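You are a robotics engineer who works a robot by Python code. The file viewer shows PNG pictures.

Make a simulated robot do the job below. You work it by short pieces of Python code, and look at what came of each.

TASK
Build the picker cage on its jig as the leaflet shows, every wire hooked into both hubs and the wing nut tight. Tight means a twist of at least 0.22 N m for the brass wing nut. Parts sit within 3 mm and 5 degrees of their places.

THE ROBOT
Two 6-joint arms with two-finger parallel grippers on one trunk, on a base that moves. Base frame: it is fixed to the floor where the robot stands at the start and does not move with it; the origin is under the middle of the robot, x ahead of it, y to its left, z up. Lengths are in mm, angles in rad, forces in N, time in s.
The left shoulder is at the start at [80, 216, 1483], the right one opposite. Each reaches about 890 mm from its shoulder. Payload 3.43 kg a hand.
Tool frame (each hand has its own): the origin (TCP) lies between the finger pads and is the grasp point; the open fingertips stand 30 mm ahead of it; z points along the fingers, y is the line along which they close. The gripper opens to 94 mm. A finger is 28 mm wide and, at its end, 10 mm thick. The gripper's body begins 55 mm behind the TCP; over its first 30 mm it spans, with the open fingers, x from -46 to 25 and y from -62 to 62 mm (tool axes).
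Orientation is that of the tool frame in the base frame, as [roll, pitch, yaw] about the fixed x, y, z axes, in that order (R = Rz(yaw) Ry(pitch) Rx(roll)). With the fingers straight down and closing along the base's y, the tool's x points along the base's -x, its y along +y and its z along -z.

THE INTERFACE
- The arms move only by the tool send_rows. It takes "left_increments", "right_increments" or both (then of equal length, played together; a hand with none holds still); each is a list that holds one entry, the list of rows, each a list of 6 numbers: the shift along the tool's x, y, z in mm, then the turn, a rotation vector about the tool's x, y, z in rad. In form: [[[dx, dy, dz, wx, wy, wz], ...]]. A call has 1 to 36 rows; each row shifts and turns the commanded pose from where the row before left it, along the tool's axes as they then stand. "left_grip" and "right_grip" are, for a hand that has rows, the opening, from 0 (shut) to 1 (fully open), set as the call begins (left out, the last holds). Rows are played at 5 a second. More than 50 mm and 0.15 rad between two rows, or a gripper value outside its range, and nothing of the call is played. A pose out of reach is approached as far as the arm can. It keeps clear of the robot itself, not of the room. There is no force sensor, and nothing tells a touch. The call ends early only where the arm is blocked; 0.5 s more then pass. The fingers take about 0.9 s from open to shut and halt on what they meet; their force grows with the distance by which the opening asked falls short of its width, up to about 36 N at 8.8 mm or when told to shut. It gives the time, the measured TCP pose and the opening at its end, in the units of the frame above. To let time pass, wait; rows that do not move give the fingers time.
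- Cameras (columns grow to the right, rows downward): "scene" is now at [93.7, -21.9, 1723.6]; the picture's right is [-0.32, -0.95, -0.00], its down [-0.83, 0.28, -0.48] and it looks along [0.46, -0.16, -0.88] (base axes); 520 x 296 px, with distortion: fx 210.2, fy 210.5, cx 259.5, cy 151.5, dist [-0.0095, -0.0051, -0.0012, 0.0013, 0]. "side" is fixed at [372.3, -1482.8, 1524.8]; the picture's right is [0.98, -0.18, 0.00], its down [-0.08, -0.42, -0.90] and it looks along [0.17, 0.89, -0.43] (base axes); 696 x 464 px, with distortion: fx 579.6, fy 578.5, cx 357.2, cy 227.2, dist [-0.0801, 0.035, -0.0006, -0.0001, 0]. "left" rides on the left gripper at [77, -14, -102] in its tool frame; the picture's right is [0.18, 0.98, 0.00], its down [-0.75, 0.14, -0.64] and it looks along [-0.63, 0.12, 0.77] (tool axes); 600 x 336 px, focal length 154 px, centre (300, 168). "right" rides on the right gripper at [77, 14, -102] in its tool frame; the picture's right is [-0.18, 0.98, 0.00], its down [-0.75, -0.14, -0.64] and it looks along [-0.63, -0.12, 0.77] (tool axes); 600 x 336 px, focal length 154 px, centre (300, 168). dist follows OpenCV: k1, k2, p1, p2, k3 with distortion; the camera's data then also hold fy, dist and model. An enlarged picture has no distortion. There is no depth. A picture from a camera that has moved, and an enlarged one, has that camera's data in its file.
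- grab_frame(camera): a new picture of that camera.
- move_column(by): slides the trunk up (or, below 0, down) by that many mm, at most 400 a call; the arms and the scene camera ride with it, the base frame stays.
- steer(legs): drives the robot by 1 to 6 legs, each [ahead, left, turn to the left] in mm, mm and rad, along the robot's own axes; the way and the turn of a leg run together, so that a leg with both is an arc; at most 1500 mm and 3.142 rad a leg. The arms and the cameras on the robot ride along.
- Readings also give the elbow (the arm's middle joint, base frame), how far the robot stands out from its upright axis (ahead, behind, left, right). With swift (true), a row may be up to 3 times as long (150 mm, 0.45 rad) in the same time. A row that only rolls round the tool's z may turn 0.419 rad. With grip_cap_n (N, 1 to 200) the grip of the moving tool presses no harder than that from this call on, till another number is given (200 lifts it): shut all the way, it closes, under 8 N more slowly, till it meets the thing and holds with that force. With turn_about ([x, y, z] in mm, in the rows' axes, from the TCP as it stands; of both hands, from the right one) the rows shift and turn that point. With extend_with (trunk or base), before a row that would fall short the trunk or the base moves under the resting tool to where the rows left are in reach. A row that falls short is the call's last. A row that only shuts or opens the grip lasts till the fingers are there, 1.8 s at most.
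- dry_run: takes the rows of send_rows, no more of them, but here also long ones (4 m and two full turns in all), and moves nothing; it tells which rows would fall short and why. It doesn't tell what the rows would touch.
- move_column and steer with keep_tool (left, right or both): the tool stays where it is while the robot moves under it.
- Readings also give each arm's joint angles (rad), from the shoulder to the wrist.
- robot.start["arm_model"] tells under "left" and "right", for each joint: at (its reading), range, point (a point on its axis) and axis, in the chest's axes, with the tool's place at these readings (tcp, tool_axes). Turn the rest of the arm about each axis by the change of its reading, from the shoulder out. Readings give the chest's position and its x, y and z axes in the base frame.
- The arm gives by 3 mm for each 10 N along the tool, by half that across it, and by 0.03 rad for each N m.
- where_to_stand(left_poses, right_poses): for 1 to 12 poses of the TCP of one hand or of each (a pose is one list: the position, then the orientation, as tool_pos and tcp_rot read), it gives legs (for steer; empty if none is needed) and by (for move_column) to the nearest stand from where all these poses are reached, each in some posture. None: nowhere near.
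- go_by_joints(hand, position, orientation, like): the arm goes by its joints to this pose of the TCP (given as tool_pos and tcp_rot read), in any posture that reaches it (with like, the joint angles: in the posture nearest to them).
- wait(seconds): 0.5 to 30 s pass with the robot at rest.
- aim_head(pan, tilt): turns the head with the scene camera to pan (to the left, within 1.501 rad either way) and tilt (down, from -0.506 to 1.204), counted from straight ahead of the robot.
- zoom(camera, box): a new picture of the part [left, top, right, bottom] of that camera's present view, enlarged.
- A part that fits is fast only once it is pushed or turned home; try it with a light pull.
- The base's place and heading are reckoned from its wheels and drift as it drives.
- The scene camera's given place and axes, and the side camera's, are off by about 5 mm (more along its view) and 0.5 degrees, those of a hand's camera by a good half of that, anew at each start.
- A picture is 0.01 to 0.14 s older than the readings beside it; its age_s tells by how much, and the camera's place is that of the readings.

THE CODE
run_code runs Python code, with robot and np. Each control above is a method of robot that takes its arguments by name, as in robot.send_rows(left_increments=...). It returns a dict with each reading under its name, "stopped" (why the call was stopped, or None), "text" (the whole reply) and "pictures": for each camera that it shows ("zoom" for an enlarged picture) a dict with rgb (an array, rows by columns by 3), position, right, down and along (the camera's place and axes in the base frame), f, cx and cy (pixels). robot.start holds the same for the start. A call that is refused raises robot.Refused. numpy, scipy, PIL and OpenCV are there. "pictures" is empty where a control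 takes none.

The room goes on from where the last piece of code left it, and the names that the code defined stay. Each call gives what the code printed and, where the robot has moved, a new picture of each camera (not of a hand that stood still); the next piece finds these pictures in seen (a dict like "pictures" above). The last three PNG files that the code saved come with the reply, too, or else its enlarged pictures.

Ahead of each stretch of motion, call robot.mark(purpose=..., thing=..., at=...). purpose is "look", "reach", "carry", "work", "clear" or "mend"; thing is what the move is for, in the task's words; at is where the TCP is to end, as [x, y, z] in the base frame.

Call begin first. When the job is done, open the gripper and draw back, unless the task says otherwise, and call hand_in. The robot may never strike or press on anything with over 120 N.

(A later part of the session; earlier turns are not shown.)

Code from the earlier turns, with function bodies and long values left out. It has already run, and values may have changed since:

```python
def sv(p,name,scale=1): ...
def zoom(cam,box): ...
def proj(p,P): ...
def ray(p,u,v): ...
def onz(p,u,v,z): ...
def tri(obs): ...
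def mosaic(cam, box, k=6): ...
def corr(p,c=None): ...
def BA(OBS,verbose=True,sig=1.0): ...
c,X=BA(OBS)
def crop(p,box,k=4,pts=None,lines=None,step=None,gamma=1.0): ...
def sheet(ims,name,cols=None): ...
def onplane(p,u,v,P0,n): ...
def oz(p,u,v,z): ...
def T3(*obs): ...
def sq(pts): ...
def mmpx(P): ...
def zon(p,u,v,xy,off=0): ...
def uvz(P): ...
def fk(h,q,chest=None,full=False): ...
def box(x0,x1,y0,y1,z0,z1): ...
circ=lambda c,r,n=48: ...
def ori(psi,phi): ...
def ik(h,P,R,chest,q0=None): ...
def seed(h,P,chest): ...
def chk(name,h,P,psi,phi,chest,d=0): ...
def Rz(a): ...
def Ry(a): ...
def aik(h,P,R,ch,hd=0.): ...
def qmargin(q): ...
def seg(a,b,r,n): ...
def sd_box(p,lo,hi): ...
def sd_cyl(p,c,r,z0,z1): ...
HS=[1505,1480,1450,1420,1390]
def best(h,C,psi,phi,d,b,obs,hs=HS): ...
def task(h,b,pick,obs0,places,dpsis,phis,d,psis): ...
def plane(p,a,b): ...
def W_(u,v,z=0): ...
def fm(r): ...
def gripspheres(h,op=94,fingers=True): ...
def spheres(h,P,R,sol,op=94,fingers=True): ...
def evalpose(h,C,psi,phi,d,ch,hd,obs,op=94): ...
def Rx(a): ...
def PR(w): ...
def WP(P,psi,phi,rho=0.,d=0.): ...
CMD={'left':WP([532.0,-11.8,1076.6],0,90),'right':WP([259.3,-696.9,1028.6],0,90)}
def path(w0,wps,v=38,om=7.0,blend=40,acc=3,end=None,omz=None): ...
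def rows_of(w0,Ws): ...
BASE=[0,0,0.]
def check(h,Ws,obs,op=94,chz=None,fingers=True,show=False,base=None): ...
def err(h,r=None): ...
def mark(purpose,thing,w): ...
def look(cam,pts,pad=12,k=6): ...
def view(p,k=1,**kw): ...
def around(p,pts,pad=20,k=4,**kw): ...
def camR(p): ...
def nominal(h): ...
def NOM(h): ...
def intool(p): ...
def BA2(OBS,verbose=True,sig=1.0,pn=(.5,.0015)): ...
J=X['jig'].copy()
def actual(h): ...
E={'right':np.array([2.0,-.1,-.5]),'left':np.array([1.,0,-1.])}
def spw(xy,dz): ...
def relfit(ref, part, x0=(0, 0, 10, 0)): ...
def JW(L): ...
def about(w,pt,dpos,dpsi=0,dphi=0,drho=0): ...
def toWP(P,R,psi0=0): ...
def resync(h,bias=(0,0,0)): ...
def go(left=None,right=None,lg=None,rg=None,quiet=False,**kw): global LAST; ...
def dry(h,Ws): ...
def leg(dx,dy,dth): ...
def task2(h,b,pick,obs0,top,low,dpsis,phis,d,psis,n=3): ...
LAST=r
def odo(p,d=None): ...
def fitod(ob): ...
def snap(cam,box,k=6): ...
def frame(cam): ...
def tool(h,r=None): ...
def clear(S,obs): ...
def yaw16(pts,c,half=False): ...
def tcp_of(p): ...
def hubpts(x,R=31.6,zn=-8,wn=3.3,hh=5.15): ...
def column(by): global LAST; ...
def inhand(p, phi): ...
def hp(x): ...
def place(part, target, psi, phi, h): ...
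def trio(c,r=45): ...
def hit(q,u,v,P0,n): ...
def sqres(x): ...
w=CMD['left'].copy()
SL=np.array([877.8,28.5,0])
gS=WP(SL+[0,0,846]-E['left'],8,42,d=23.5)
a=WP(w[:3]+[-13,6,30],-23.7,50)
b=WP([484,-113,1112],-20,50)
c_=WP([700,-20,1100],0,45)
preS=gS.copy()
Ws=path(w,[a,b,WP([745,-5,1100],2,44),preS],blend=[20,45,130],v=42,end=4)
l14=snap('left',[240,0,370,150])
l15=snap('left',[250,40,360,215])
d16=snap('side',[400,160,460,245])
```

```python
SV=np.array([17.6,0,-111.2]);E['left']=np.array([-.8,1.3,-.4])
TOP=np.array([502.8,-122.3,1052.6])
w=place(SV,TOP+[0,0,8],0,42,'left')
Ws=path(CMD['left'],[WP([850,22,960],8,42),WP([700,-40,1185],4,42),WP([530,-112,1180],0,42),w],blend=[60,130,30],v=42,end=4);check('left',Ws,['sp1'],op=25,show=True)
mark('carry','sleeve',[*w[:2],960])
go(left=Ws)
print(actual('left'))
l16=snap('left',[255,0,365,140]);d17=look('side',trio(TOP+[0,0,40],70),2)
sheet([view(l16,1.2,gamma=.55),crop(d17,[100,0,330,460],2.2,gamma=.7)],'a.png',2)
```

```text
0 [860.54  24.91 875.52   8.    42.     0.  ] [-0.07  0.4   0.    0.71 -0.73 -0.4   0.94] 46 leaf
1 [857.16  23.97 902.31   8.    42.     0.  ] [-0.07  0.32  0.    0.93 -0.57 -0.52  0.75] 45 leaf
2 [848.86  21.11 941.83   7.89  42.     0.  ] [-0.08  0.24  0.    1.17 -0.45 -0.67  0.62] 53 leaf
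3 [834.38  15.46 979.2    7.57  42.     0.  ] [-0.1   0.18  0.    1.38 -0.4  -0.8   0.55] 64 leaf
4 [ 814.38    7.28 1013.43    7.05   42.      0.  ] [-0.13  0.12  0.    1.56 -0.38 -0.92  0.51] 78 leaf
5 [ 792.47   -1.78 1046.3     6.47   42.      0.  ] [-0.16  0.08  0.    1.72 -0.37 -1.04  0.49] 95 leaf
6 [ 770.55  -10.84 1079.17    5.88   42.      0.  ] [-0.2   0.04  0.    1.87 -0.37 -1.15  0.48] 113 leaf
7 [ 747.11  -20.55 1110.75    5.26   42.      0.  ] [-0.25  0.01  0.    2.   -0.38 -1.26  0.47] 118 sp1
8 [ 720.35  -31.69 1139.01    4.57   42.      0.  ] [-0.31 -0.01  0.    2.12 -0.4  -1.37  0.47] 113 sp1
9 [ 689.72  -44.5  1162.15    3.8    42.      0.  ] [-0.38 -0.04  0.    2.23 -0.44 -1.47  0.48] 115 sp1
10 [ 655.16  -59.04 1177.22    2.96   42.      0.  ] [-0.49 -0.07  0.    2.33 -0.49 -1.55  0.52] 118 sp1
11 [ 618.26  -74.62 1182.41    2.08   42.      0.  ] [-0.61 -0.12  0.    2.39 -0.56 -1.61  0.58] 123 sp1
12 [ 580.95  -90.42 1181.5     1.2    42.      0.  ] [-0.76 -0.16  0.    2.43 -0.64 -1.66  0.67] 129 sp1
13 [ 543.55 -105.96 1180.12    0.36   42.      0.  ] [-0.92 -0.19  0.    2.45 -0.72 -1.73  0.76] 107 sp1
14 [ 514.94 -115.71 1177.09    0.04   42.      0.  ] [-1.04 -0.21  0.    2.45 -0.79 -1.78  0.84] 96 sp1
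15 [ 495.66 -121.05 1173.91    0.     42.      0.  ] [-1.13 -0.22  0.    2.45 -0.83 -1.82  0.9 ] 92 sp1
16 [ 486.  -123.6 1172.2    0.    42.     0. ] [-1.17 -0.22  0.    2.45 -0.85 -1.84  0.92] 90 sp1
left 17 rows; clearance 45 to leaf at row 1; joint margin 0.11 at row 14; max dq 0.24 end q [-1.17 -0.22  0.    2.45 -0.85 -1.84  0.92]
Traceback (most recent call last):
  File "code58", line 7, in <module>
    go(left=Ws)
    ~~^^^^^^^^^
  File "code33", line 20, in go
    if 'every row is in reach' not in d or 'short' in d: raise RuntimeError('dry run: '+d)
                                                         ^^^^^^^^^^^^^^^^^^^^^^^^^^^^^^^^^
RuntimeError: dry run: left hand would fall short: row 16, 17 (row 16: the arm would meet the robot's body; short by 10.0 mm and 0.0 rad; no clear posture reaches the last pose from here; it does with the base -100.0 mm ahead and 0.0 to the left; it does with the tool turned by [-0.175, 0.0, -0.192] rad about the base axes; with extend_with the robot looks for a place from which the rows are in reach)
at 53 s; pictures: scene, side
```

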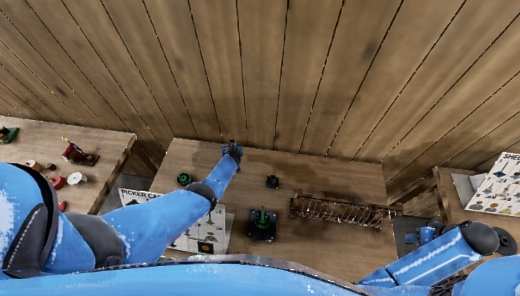

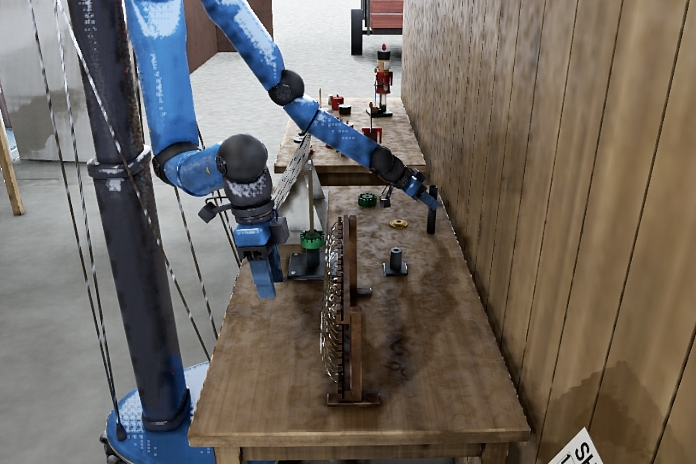

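```python
for psi in (-5,-10,-15,-20,-30,-80,-100):
    w=place(SV,TOP+[0,0,8],psi,42,'left');wl=w.copy();wl[2]-=212
    Ws=path(CMD['left'],[WP([850,22,960],8,42),WP([700,-40,1185],(8+psi)/2,42),WP(w[:3]+[44,12,8],psi*.95,42),w],blend=[60,130,30],v=42,end=4);print(psi);check('left',np.vstack([Ws,wl]),[],op=25);print(aik('left',*PR(w),[*BASE[:2],1506.7],BASE[2])[0],dry('left',np.vstack([Ws,wl]))[:120])
```

```text
-5
left 18 rows; clearance 45 to leaf at row 1; joint margin 0.08 at row 14; max dq 0.61 end q [-1.15 -0.37  0.    1.88 -0.82 -1.27  1.38]
[-1.15 -0.26  0.    2.48 -0.79 -1.77  0.87] left hand would fall short: row 16, 17, 18 (row 16: the arm would meet the robot's body; short by 5.0 mm and 0.0 rad; no
-10
left 18 rows; clearance 45 to leaf at row 1; joint margin 0.05 at row 14; max dq 0.61 end q [-1.13 -0.41  0.    1.9  -0.8  -1.18  1.31]
[-1.13 -0.31  0.    2.51 -0.73 -1.7   0.81] left hand would fall short: row 17, 18 (row 17: the arm would meet the robot's body; short by 7.0 mm and 0.0 rad; no cle
-15
left 18 rows; clearance 45 to leaf at row 1; joint margin 0.02 at row 15; max dq 0.62 end q [-1.09 -0.44  0.    1.92 -0.78 -1.08  1.22]
[-1.09 -0.35  0.    2.54 -0.67 -1.63  0.74] left hand would fall short: row 18 (row 18: the arm would meet the robot's body; short by 174.0 mm and 0.0 rad; another 
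-20
left 18 rows; clearance 45 to leaf at row 1; joint margin -0.00 at row 15; max dq 0.63 end q [-1.04 -0.48  0.    1.94 -0.74 -0.97  1.12]
[-1.04 -0.39  0.    2.57 -0.59 -1.55  0.66] left hand would fall short: row 15, 16, 17 (row 15: joint 3 at its end (1 is at the shoulder); short by 10.0 mm and 0.01
-30
left 18 rows; clearance 45 to leaf at row 1; joint margin -0.04 at row 16; max dq 0.64 end q [-0.9  -0.53  0.    1.97 -0.58 -0.77  0.82]
[-0.9  -0.45  0.    2.61 -0.39 -1.41  0.45] left hand would fall short: row 14, 15, 16, 17 (row 14: joint 3 at its end (1 is at the shoulder); short by 14.0 mm and 
-80
left 19 rows; clearance 4 to leaf at row 18; joint margin 0.05 at row 17; max dq 0.61 end q [-0.13 -0.41  0.    1.9   0.81 -1.18 -1.31]
[-0.13 -0.3   0.    2.51  0.74 -1.71 -0.81] every row is in reach
-100
left 22 rows; clearance -3 to leaf at row 21; joint margin 0.04 at row 19; max dq 0.58 end q [-0.06 -0.25  0.    1.78  0.84 -1.51 -1.57]
[-0.06 -0.13  0.    2.37  0.94 -1.97 -1.02] every row is in reach
at 53 s; pictures: scene, side
```

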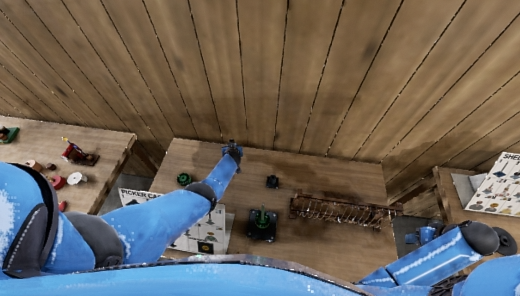

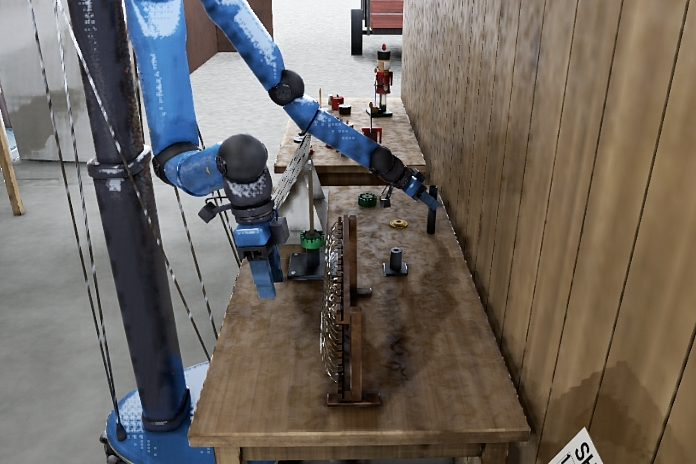

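```python
w=place(SV,TOP+[0,0,6],-16,42,'left')
Ws=path(CMD['left'],[WP([850,22,960],8,42),WP([700,-40,1182],-4,42),WP(w[:3]+[44,12,5],-14,42),w],blend=[60,130,30],v=42,end=4)
Wd=path(w,[place(SV,TOP+[0,0,-25],-19,42,'left'),place(SV,TOP+[0,0,-80],-27,42,'left'),place(SV,TOP+[0,0,-205],-29,42,'left')],v=20)
check('left',np.vstack([Ws,Wd]),[],op=25);d=dry('left',np.vstack([Ws,Wd]));print(d)
if 'every row' in d:
    mark('carry','sleeve',[*w[:2],960])
    go(left=Ws)
    print(actual('left'))
    l16=snap('left',[255,0,365,140]);d17=look('side',trio(TOP+[0,0,40],70),2)
    sheet([view(l16,1.2,gamma=.55),crop(d17,[100,0,330,460],2.2,gamma=.7)],'a.png',2)
```

```text
left 30 rows; clearance 45 to leaf at row 1; joint margin 0.02 at row 16; max dq 0.24 end q [-0.92 -0.52  0.    1.96 -0.6  -0.78  0.86]
every row is in reach
left t 56.6 cmd [ 486.68 -118.75 1170.2   -16.     42.      0.  ] err [-2.19  0.2  -0.1 ] [-0.33 -0.1   0.12] grip 23.2 q [-1.08 -0.36  0.    2.55 -0.66 -1.61  0.74] chest [163.8, -99.7, 1506.8]
(array([-2.19,  0.2 , -0.1 , -0.33, -0.1 ,  0.12]), array([-0.35,  2.15, -0.01, -0.33, -0.23,  0.31]))
at 57 s; pictures: scene, left, side, a.png
```

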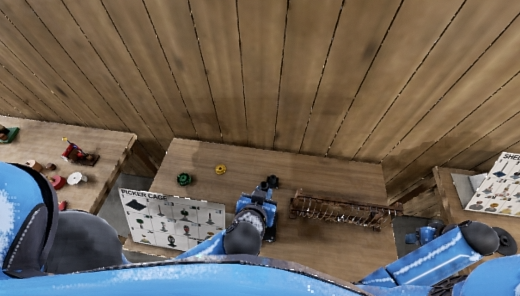

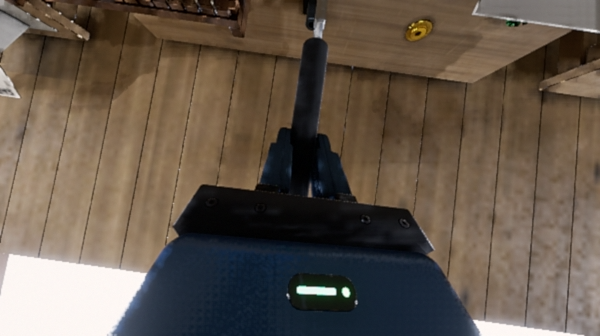

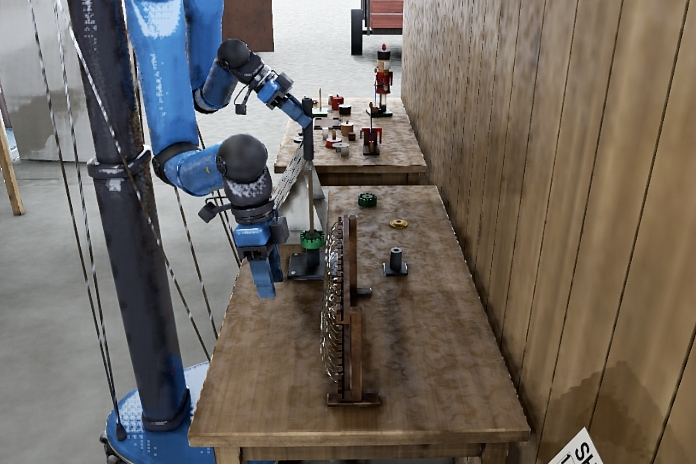

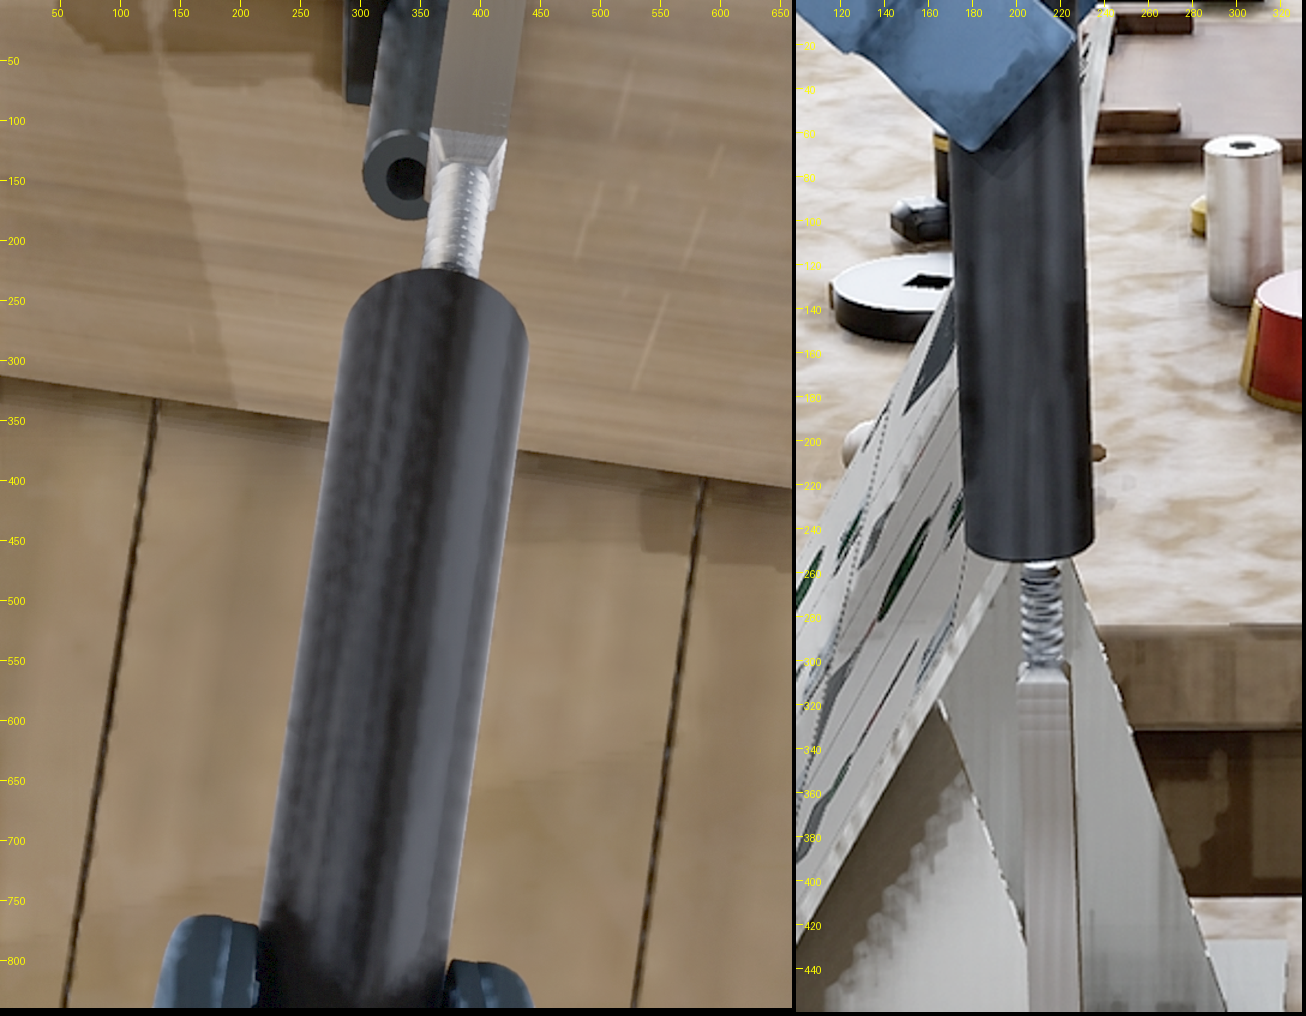

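```python
T2=TOP+[1.8,.4,0]
Ws=np.vstack([path(CMD['left'],[place(SV,T2+[0,0,3],-16,42,'left')],v=3,acc=1),path(place(SV,T2+[0,0,3],-16,42,'left'),[place(SV,T2+[0,0,-34],-18,42,'left')],v=7,acc=1)])
go(left=Ws)
print(actual('left'))
l17=snap('left',[255,0,365,140]);d18=look('side',trio(TOP+[0,0,40],70),2)
sheet([view(l17,1.2,gamma=.55),crop(d18,[100,0,330,460],2.2,gamma=.7)],'a.png',2)
```

```text
left t 58.7 cmd [ 488.66 -117.76 1130.2   -18.     42.      0.  ] err [-2.27 -0.19 -0.4 ] [-0.23 -0.    0.2 ] grip 23.2 q [-1.05 -0.44  0.    2.46 -0.62 -1.44  0.79] chest [163.9, -99.7, 1506.8]
(array([-2.27, -0.19, -0.4 , -0.23, -0.  ,  0.2 ]), array([-0.03,  1.27, -1.42, -0.26,  0.05,  0.17]))
at 59 s; pictures: scene, left, side, a.png
```

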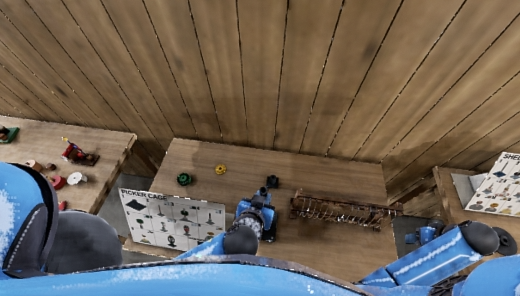

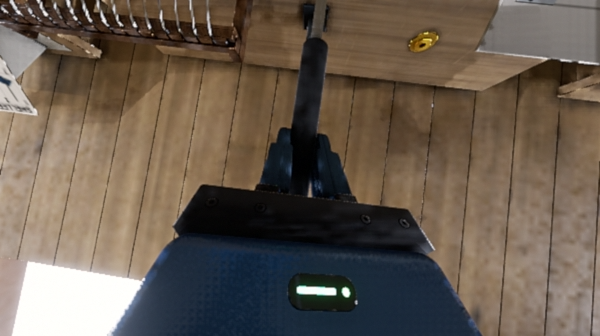

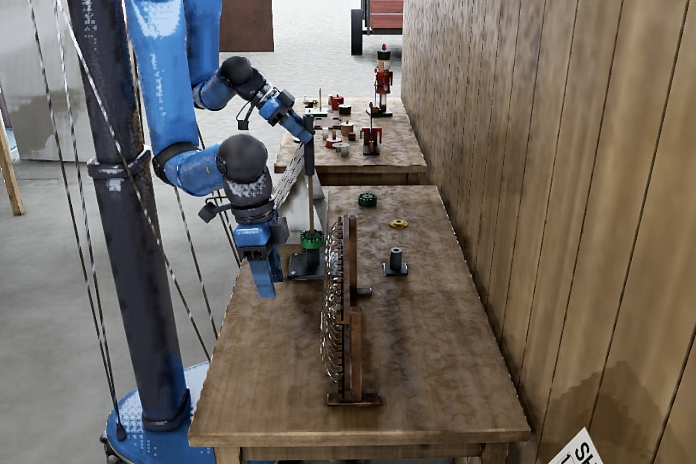

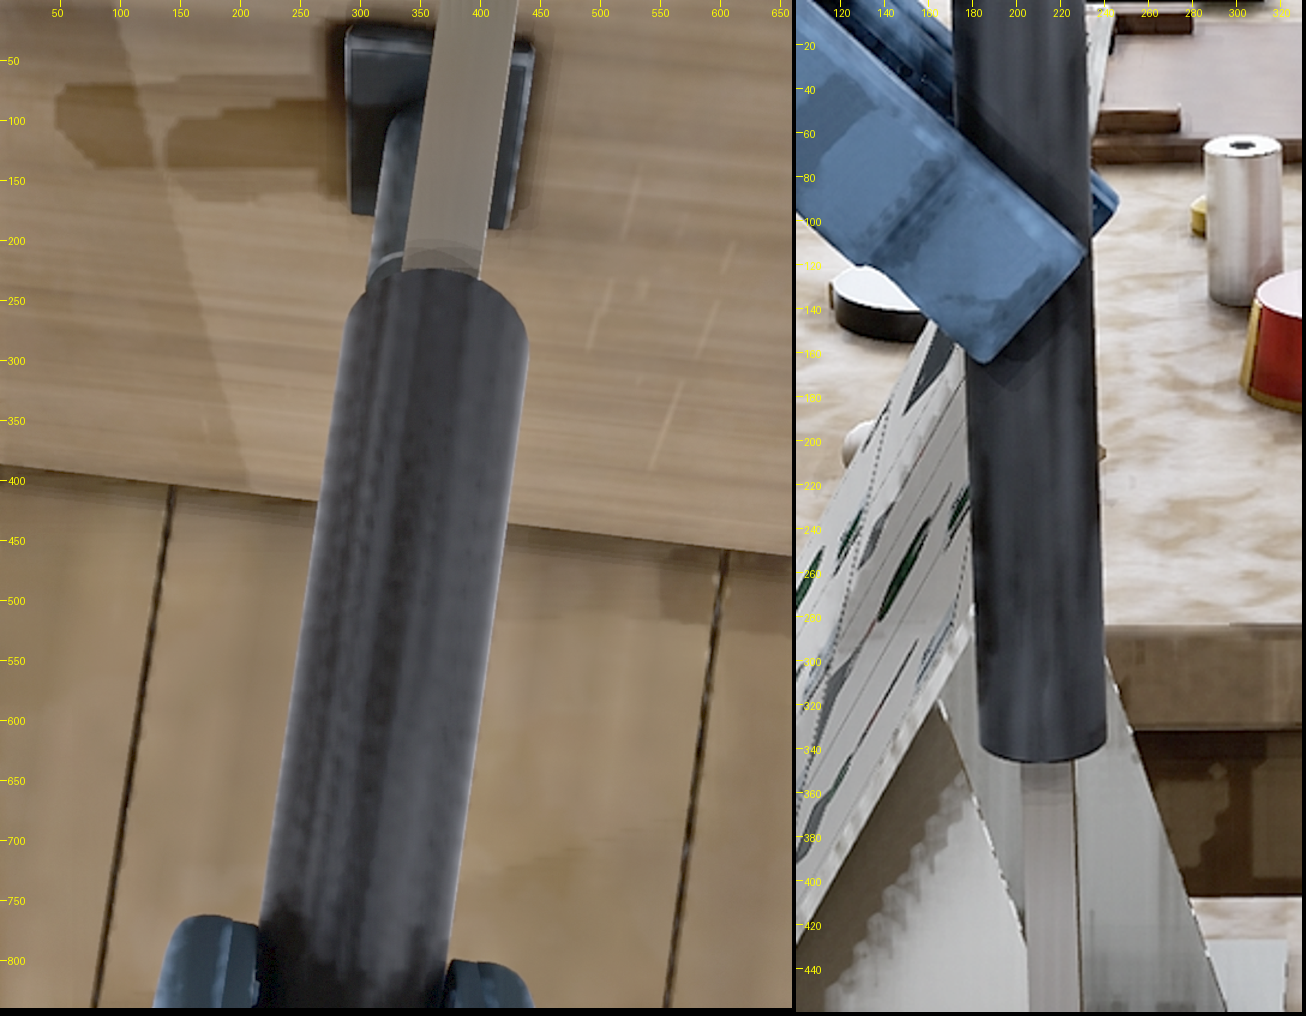

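```python
T3_=T2+[.5,-.4,0]
Ws=path(CMD['left'],[place(SV,T3_+[0,0,-80],-25,42,'left'),place(SV,T3_+[0,-.4,-195],-27,42,'left')],v=16,acc=2,end=2)
we=place(SV,T3_+[0,-.4,-205.5],-27,42,'left')
go(left=np.vstack([Ws,path(Ws[-1],[we],v=4,acc=1)]))
print(actual('left'))
l18=snap('left',[255,0,365,140]);d19=snap('side',[270,150,350,277])
sheet([view(l18,1.1,gamma=.55),view(d19,1.3,gamma=.7)],'a.png',2)
```

```text
left t 61.8 cmd [ 490.22 -116.01  958.7   -27.     42.      0.  ] err [-3.23 -0.14  2.5 ] [-0.05 -0.05 -0.16] grip 23.5 q [-0.94 -0.51  0.    1.97 -0.63 -0.83  0.91] chest [163.0, -100.5, 1506.6]
(array([-3.23, -0.14,  2.5 , -0.05, -0.05, -0.16]), array([-0.98, -0.06,  3.42, -0.1 , -0.23, -0.05]))
at 62 s; pictures: scene, left, side, a.png
```

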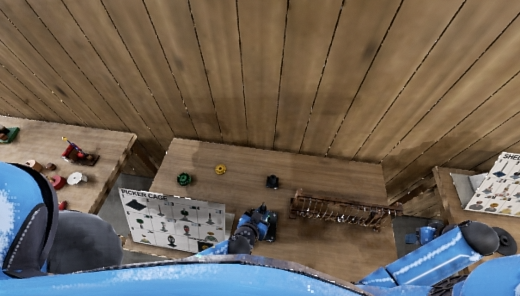

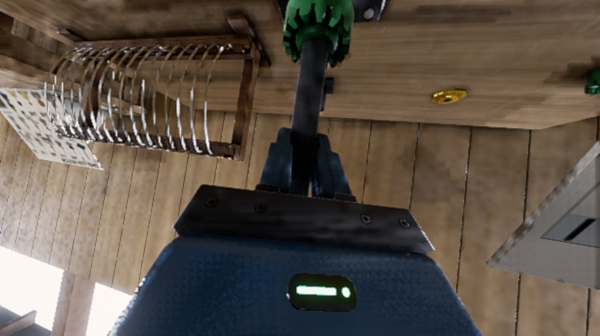

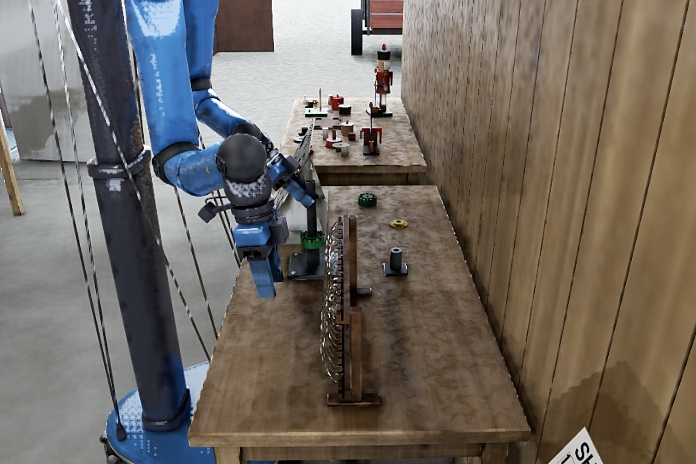

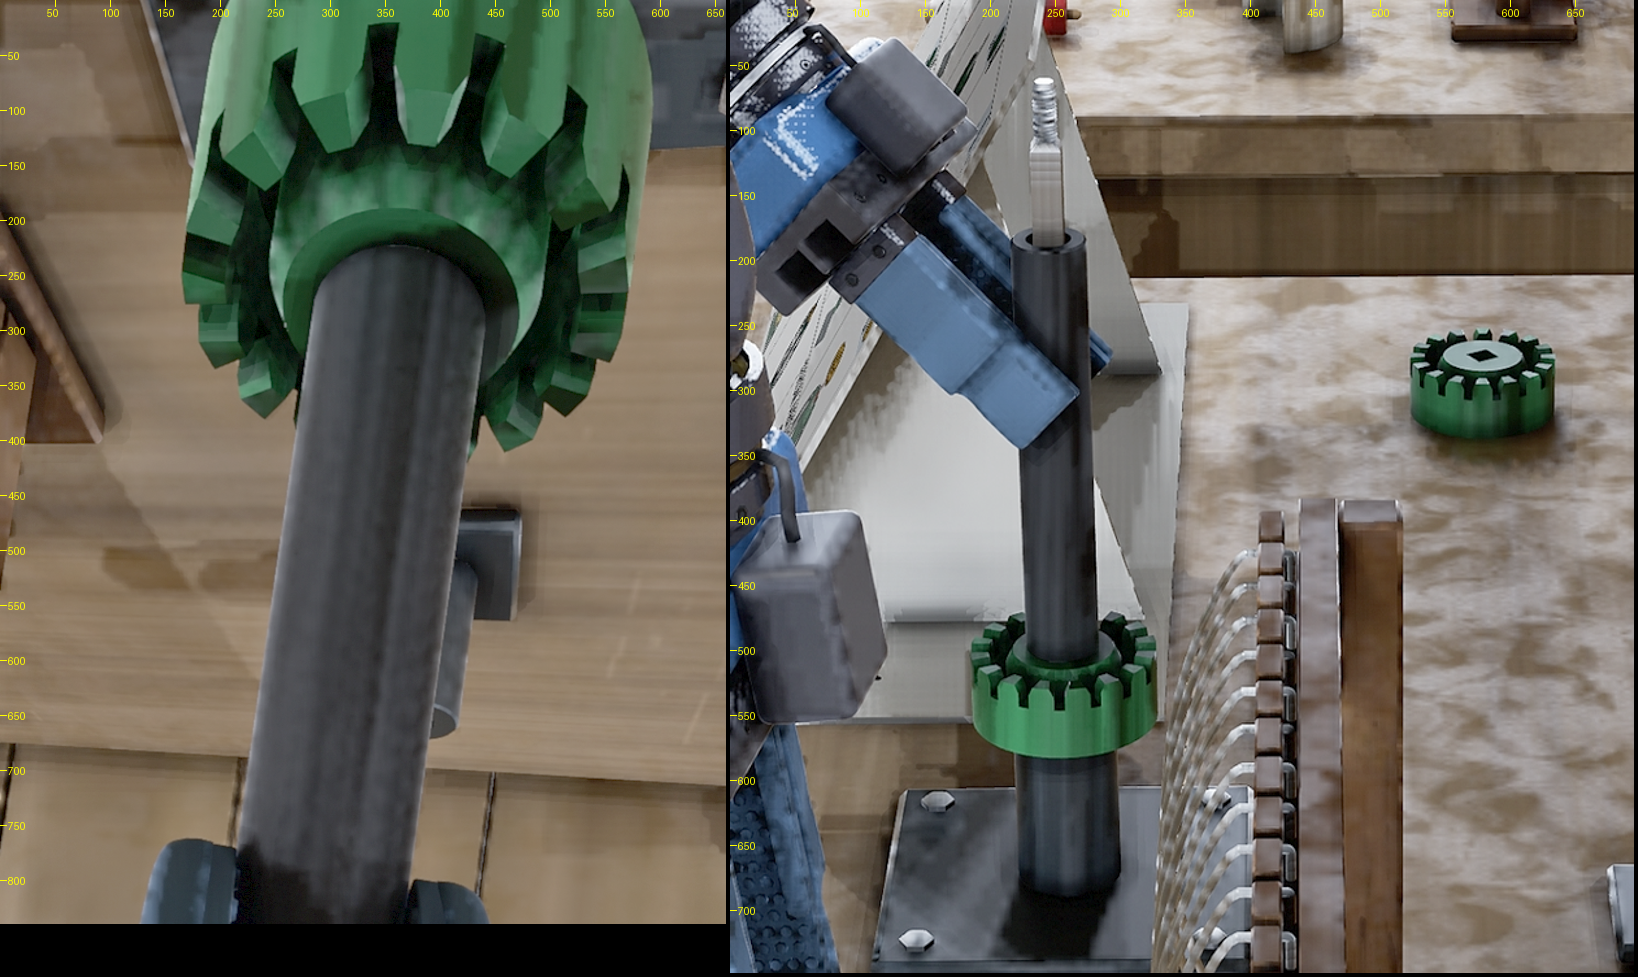

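```python
HS[:]=list(range(1506,1400,-8))
task2('left',BASE,[731,280,769],['sp1'],[*J[:2],1080],[*J[:2],1018],[-31.5,-121.5,58.5],[60,65,70,75,80],20,list(range(-140,-60,10))+list(range(20,131,10)),14)
```

```text
47 100 -22 70 (((0.16), 47, 'leaf'), 1466) (((0.14), 205, 'leaf'), 1505) (((0.35), 158, 'leaf'), 1505)
    46 120 -2 65 (((0.13), 46, 'leaf'), 1426) (((0.12), 206, 'leaf'), 1505) (((0.33), 165, 'leaf'), 1505)
    43 120 -2 60 (((0.13), 43, 'leaf'), 1410) (((0.19), 210, 'leaf'), 1505) (((0.39), 166, 'leaf'), 1505)
    41 110 -12 65 (((0.16), 41, 'leaf'), 1442) (((0.19), 208, 'leaf'), 1505) (((0.36), 163, 'leaf'), 1505)
    40 80 -42 70 (((0.16), 40, 'leaf'), 1490) (((0.18), 186, 'leaf'), 1505) (((0.33), 143, 'leaf'), 1505)
    40 110 -12 70 (((0.2), 40, 'leaf'), 1450) (((0.1), 202, 'leaf'), 1505) (((0.32), 164, 'leaf'), 1505)
    39 90 -32 65 (((0.17), 39, 'leaf'), 1474) (((0.16), 193, 'leaf'), 1505) (((0.32), 148, 'leaf'), 1505)
    39 100 -22 65 (((0.18), 39, 'leaf'), 1458) (((0.18), 204, 'leaf'), 1505) (((0.33), 155, 'leaf'), 1505)
    38 80 -42 65 (((0.12), 38, 'leaf'), 1490) (((0.15), 179, 'leaf'), 1505) (((0.31), 138, 'leaf'), 1505)
    36 100 -22 60 (((0.15), 36, 'leaf'), 1450) (((0.16), 200, 'leaf'), 1505) (((0.33), 152, 'leaf'), 1505)
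    35 90 -32 70 (((0.24), 35, 'leaf'), 1474) (((0.17), 199, 'leaf'), 1505) (((0.33), 152, 'leaf'), 1505)
    32 70 -52 70 (((0.21), 32, 'leaf'), 1498) (((0.18), 174, 'leaf'), 1505) (((0.33), 127, 'leaf'), 1505)
    30 90 -32 60 (((0.2), 30, 'leaf'), 1466) (((0.14), 187, 'leaf'), 1505) (((0.31), 143, 'leaf'), 1505)
    28 110 -12 60 (((0.22), 28, 'leaf'), 1426) (((0.19), 207, 'leaf'), 1505) (((0.35), 161, 'leaf'), 1505)
at 62 s; pictures: none, as the robot has not moved
```

```python
HB=np.array([731,280,0.]);E['left']=np.array([-1.4,.8,-.5])
w=CMD['left'].copy();w[2]+=3
for psi,phi in ((60,70),(65,70),(65,72),(70,72),(60,74)):
    gB=WP(HB+[0,0,769]-E['left'],psi,phi,d=20);preB=gB.copy();preB[2]+=55
    Ws=path(w,[WP(w[:3]+[-10,6,30],-27,43),WP([490,-108,1115],-24,52),WP([690,150,1110],psi*.7,phi),WP([*preB[:2],980],psi,phi),preB],blend=[20,45,130,60],v=42,om=8,end=4)
    print(psi,phi);check('left',Ws,['sp1'],op=94);check('left',path(preB,[gB],v=10),['sp1'],fingers=False)
    S=spheres('left',*PR(gB),aik('left',*PR(gB),[*BASE[:2],1506.7],BASE[2]));print(clear(S[:31],[]))
    top=WP([*J[:2],1080],psi-121.5,phi,d=20);low=WP([*J[:2],1017],psi-121.5,phi,d=20);check('left',[top,low],[]);print(dry('left',Ws)[:100],dry('left',[WP([490,-108,1115],-24,52),top,low])[:100])
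```

```text
60 70
left 22 rows; clearance 29 to sp1 at row 4; joint margin 0.09 at row 5; max dq 0.19 end q [ 0.42  0.29  0.    0.96 -0.29 -1.02  0.91]
left 8 rows; clearance 24 to leaf at row 4; joint margin 0.42 at row 7; max dq 0.10 end q [ 0.42  0.48  0.    0.45 -0.38 -0.71  1.05]
(np.float64(28.557553428878833), 'leaf')
left 2 rows; clearance 93 to leaf at row 1; joint margin 0.17 at row 0; max dq 0.22 end q [-0.54 -0.28  0.    2.22  0.13 -1.61 -0.35]
every row is in reach every row is in reach
65 70
left 22 rows; clearance 29 to sp1 at row 4; joint margin 0.09 at row 5; max dq 0.20 end q [ 0.41  0.31  0.    0.93 -0.31 -1.04  1.01]
left 8 rows; clearance 29 to leaf at row 3; joint margin 0.31 at row 7; max dq 0.11 end q [ 0.41  0.53  0.    0.35 -0.43 -0.69  1.19]
(np.float64(39.191546528914486), 'leaf')
left 2 rows; clearance 89 to leaf at row 1; joint margin 0.18 at row 0; max dq 0.22 end q [-0.56 -0.29  0.    2.23  0.09 -1.6  -0.25]
every row is in reach every row is in reach
65 72
left 22 rows; clearance 29 to sp1 at row 4; joint margin 0.09 at row 5; max dq 0.20 end q [ 0.42  0.33  0.    0.92 -0.27 -1.05  0.98]
row 7 out of reach [729.79 273.6  788.52  65.    72.     0.  ]
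left 8 rows; clearance 33 to leaf at row 3; joint margin 0.36 at row 6; max dq 0.12 end q [ 0.42  0.52  0.    0.4  -0.36 -0.74  1.11]
Traceback (most recent call last):
  File "code64", line 8, in <module>
    S=spheres('left',*PR(gB),aik('left',*PR(gB),[*BASE[:2],1506.7],BASE[2]));print(clear(S[:31],[]))
  File "code16", line 11, in spheres
    q,sh,El,F,W=sol;G=gripspheres(h,op,fingers);G[:,:3]=G[:,:3]@R.T+P
    ^^^^^^^^^^^
TypeError: cannot unpack non-iterable NoneType object
at 62 s; pictures: scene, side
```

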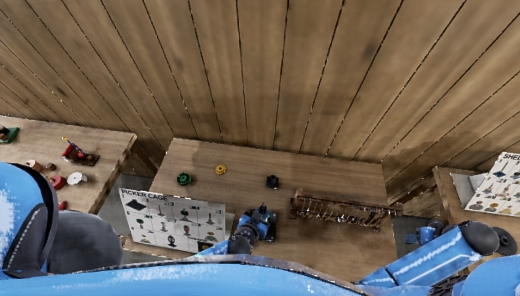

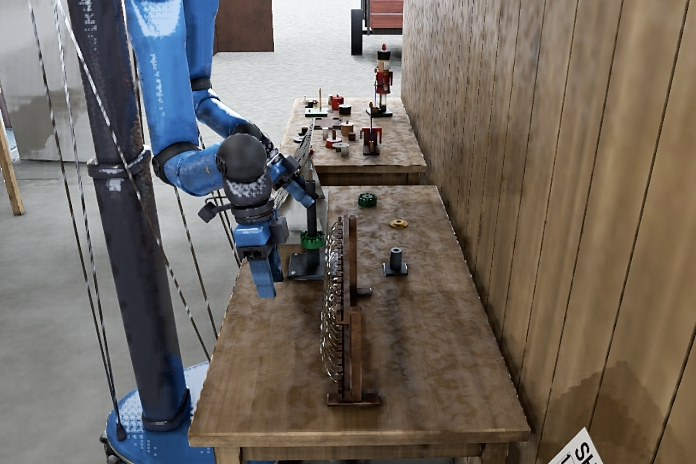

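```python
psi,phi=62,70
mark('clear','sleeve',[490,-108,1110])
go(left=[w],lg=42,quiet=True)
gB=WP(HB+[0,0,769]-E['left'],psi,phi,d=20);preB=gB.copy();preB[2]+=55
Ws=path(w,[WP(w[:3]+[-10,6,30],-27,43),WP([490,-108,1112],-24,52),WP([695,150,1110],psi*.7,phi),WP([*preB[:2],980],psi,phi),preB],blend=[20,45,130,60],v=42,om=8,end=4)
check('left',Ws,['sp1'],op=94);print(dry('left',np.vstack([Ws,gB])))
mark('reach','hub',gB)
go(left=Ws,lg=94)
print(actual('left'),LAST['left_elbow'],aik('left',*PR(CMD['left']),[*BASE[:2],1506.7],BASE[2])[2])
l19=snap('left',[240,40,370,175]);view(l19,1.4,gamma=.6).save('a.png')
```

```text
left 22 rows; clearance 27 to sp1 at row 4; joint margin 0.10 at row 5; max dq 0.19 end q [ 0.41  0.3   0.    0.95 -0.3  -1.03  0.95]
every row is in reach
left t 67.4 cmd [729.19 273.16 843.29  62.    70.     0.  ] err [-2.52 -0.19 -0.89] [-0.14 -0.26  0.09] grip 93.8 q [ 0.41  0.29  0.    0.96 -0.29 -1.03  0.95] chest [164.2, -100.1, 1506.3]
(array([-2.52, -0.19, -0.89, -0.14, -0.26,  0.09]), array([-1.12,  1.03, -1.49, -0.11, -0.31,  0.09])) [412.8, 137.9, 1168.6] [ 416.38  137.24 1171.54]
at 67 s; pictures: scene, left, side, a.png
```

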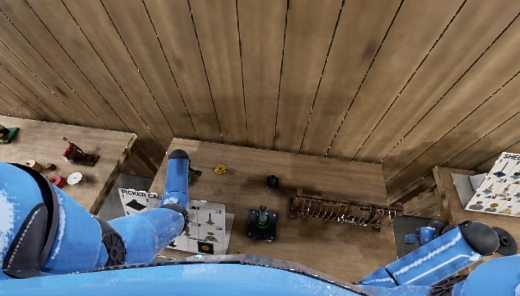

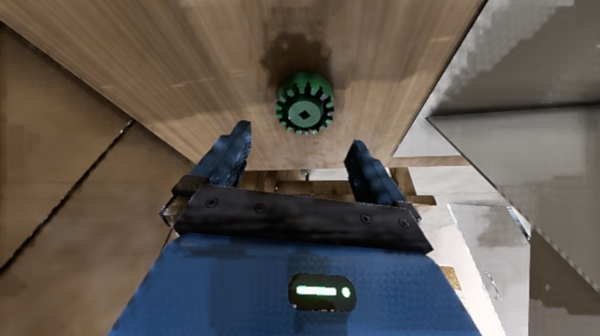

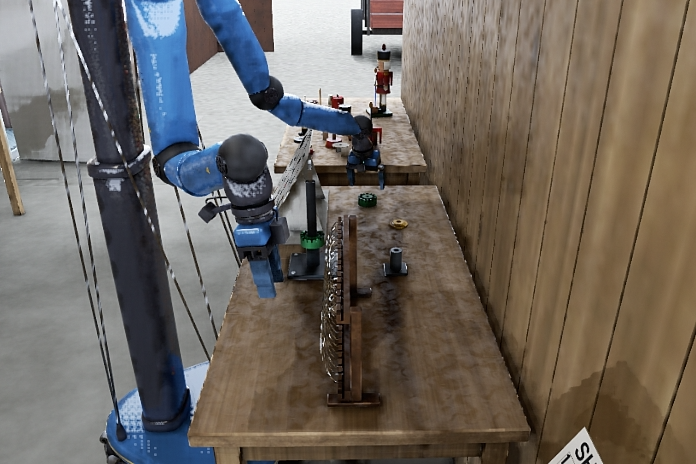

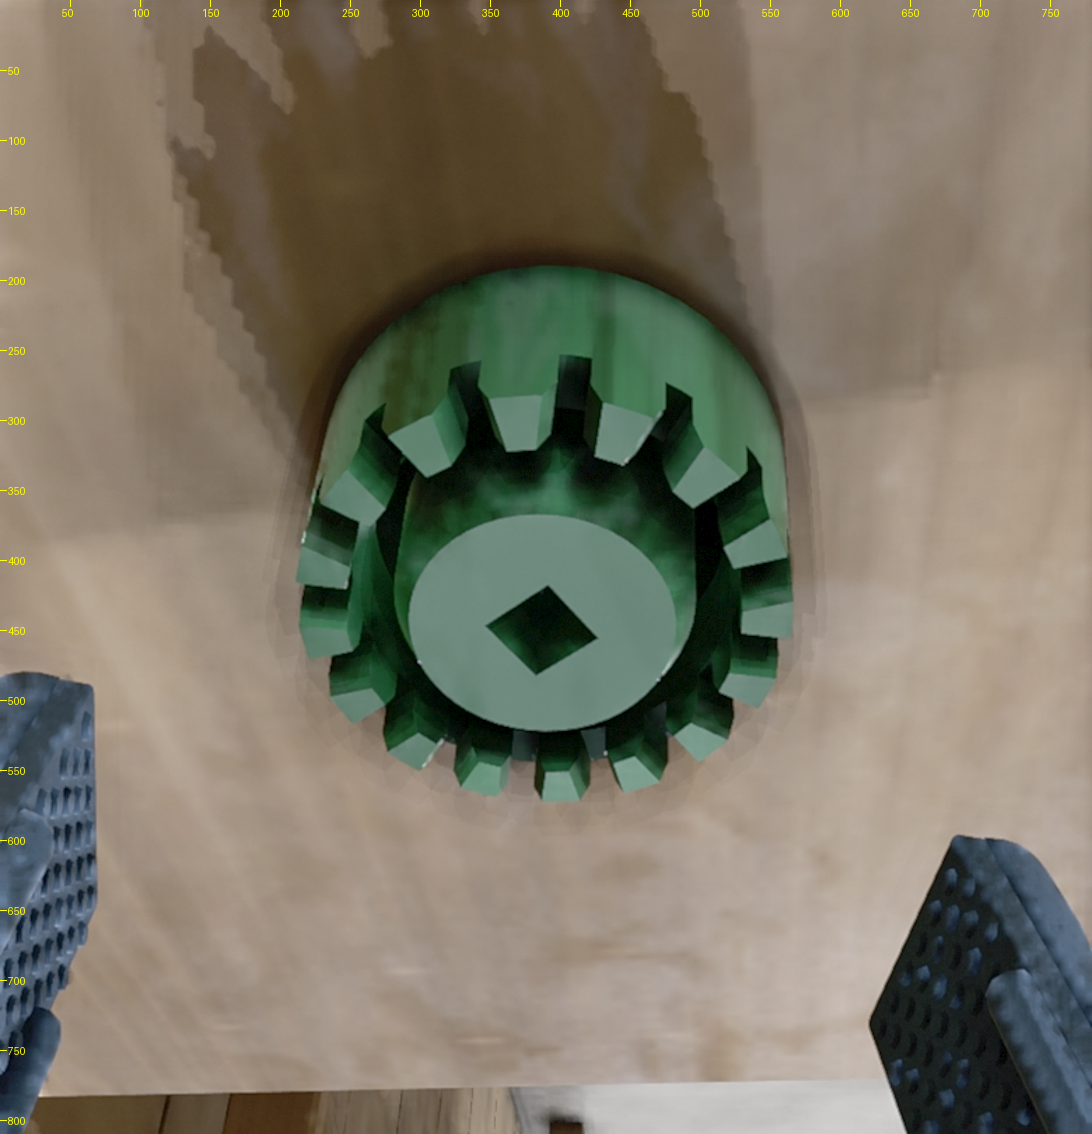

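```python
k=1/1.4
sB=sq([oz(l19,u*k,v*k,776) for u,v in [(485,626),(548,586),(598,638),(536,675)]]);P,R=tcp_of(l19);print(sB,P)
d=np.r_[sB[0],769]-P-(-(PR(gB)[1][:,2]*-20)+[0,0,-55]);print('corr',d)
gB[:2]+=d[:2]
go(left=path(CMD['left'],[gB],v=14,acc=2,end=3))
print(actual('left'),LAST['left_elbow'])
l20=snap('left',[240,95,370,200])
go(left=[gB],lg=0,grip_cap_n=25)
l21=snap('left',[240,95,370,200]);sheet([view(l20,1.2,gamma=.6),view(l21,1.2,gamma=.6)],'a.png')
```

```text
(array([731.96, 282.45]), np.float64(22.6), np.float64(10.34)) [728.07 274.19 841.8 ]
corr [0.67 2.22 0.99]
left t 69.2 cmd [729.86 275.38 788.29  62.    70.     0.  ] err [-2.79 -0.11  0.31] [-0.14 -0.26 -0.02] grip 93.8 q [ 0.42  0.49  0.    0.43 -0.39 -0.71  1.09] chest [163.9, -100.2, 1506.3]
(array([-2.79, -0.11,  0.31, -0.14, -0.26, -0.02]), array([-2.98,  1.17,  0.09, -0.06, -0.31,  0.09])) [472.1, 152.2, 1203.8]
left t 70.7 cmd [729.86 275.38 788.29  62.    70.     0.  ] err [-2.49 -0.31  0.51] [-0.32 -0.23 -0.04] grip 64.4 q [ 0.42  0.48  0.    0.43 -0.39 -0.71  1.09] chest [164.3, -100.1, 1506.2]
at 71 s; pictures: scene, left, side, a.png
```

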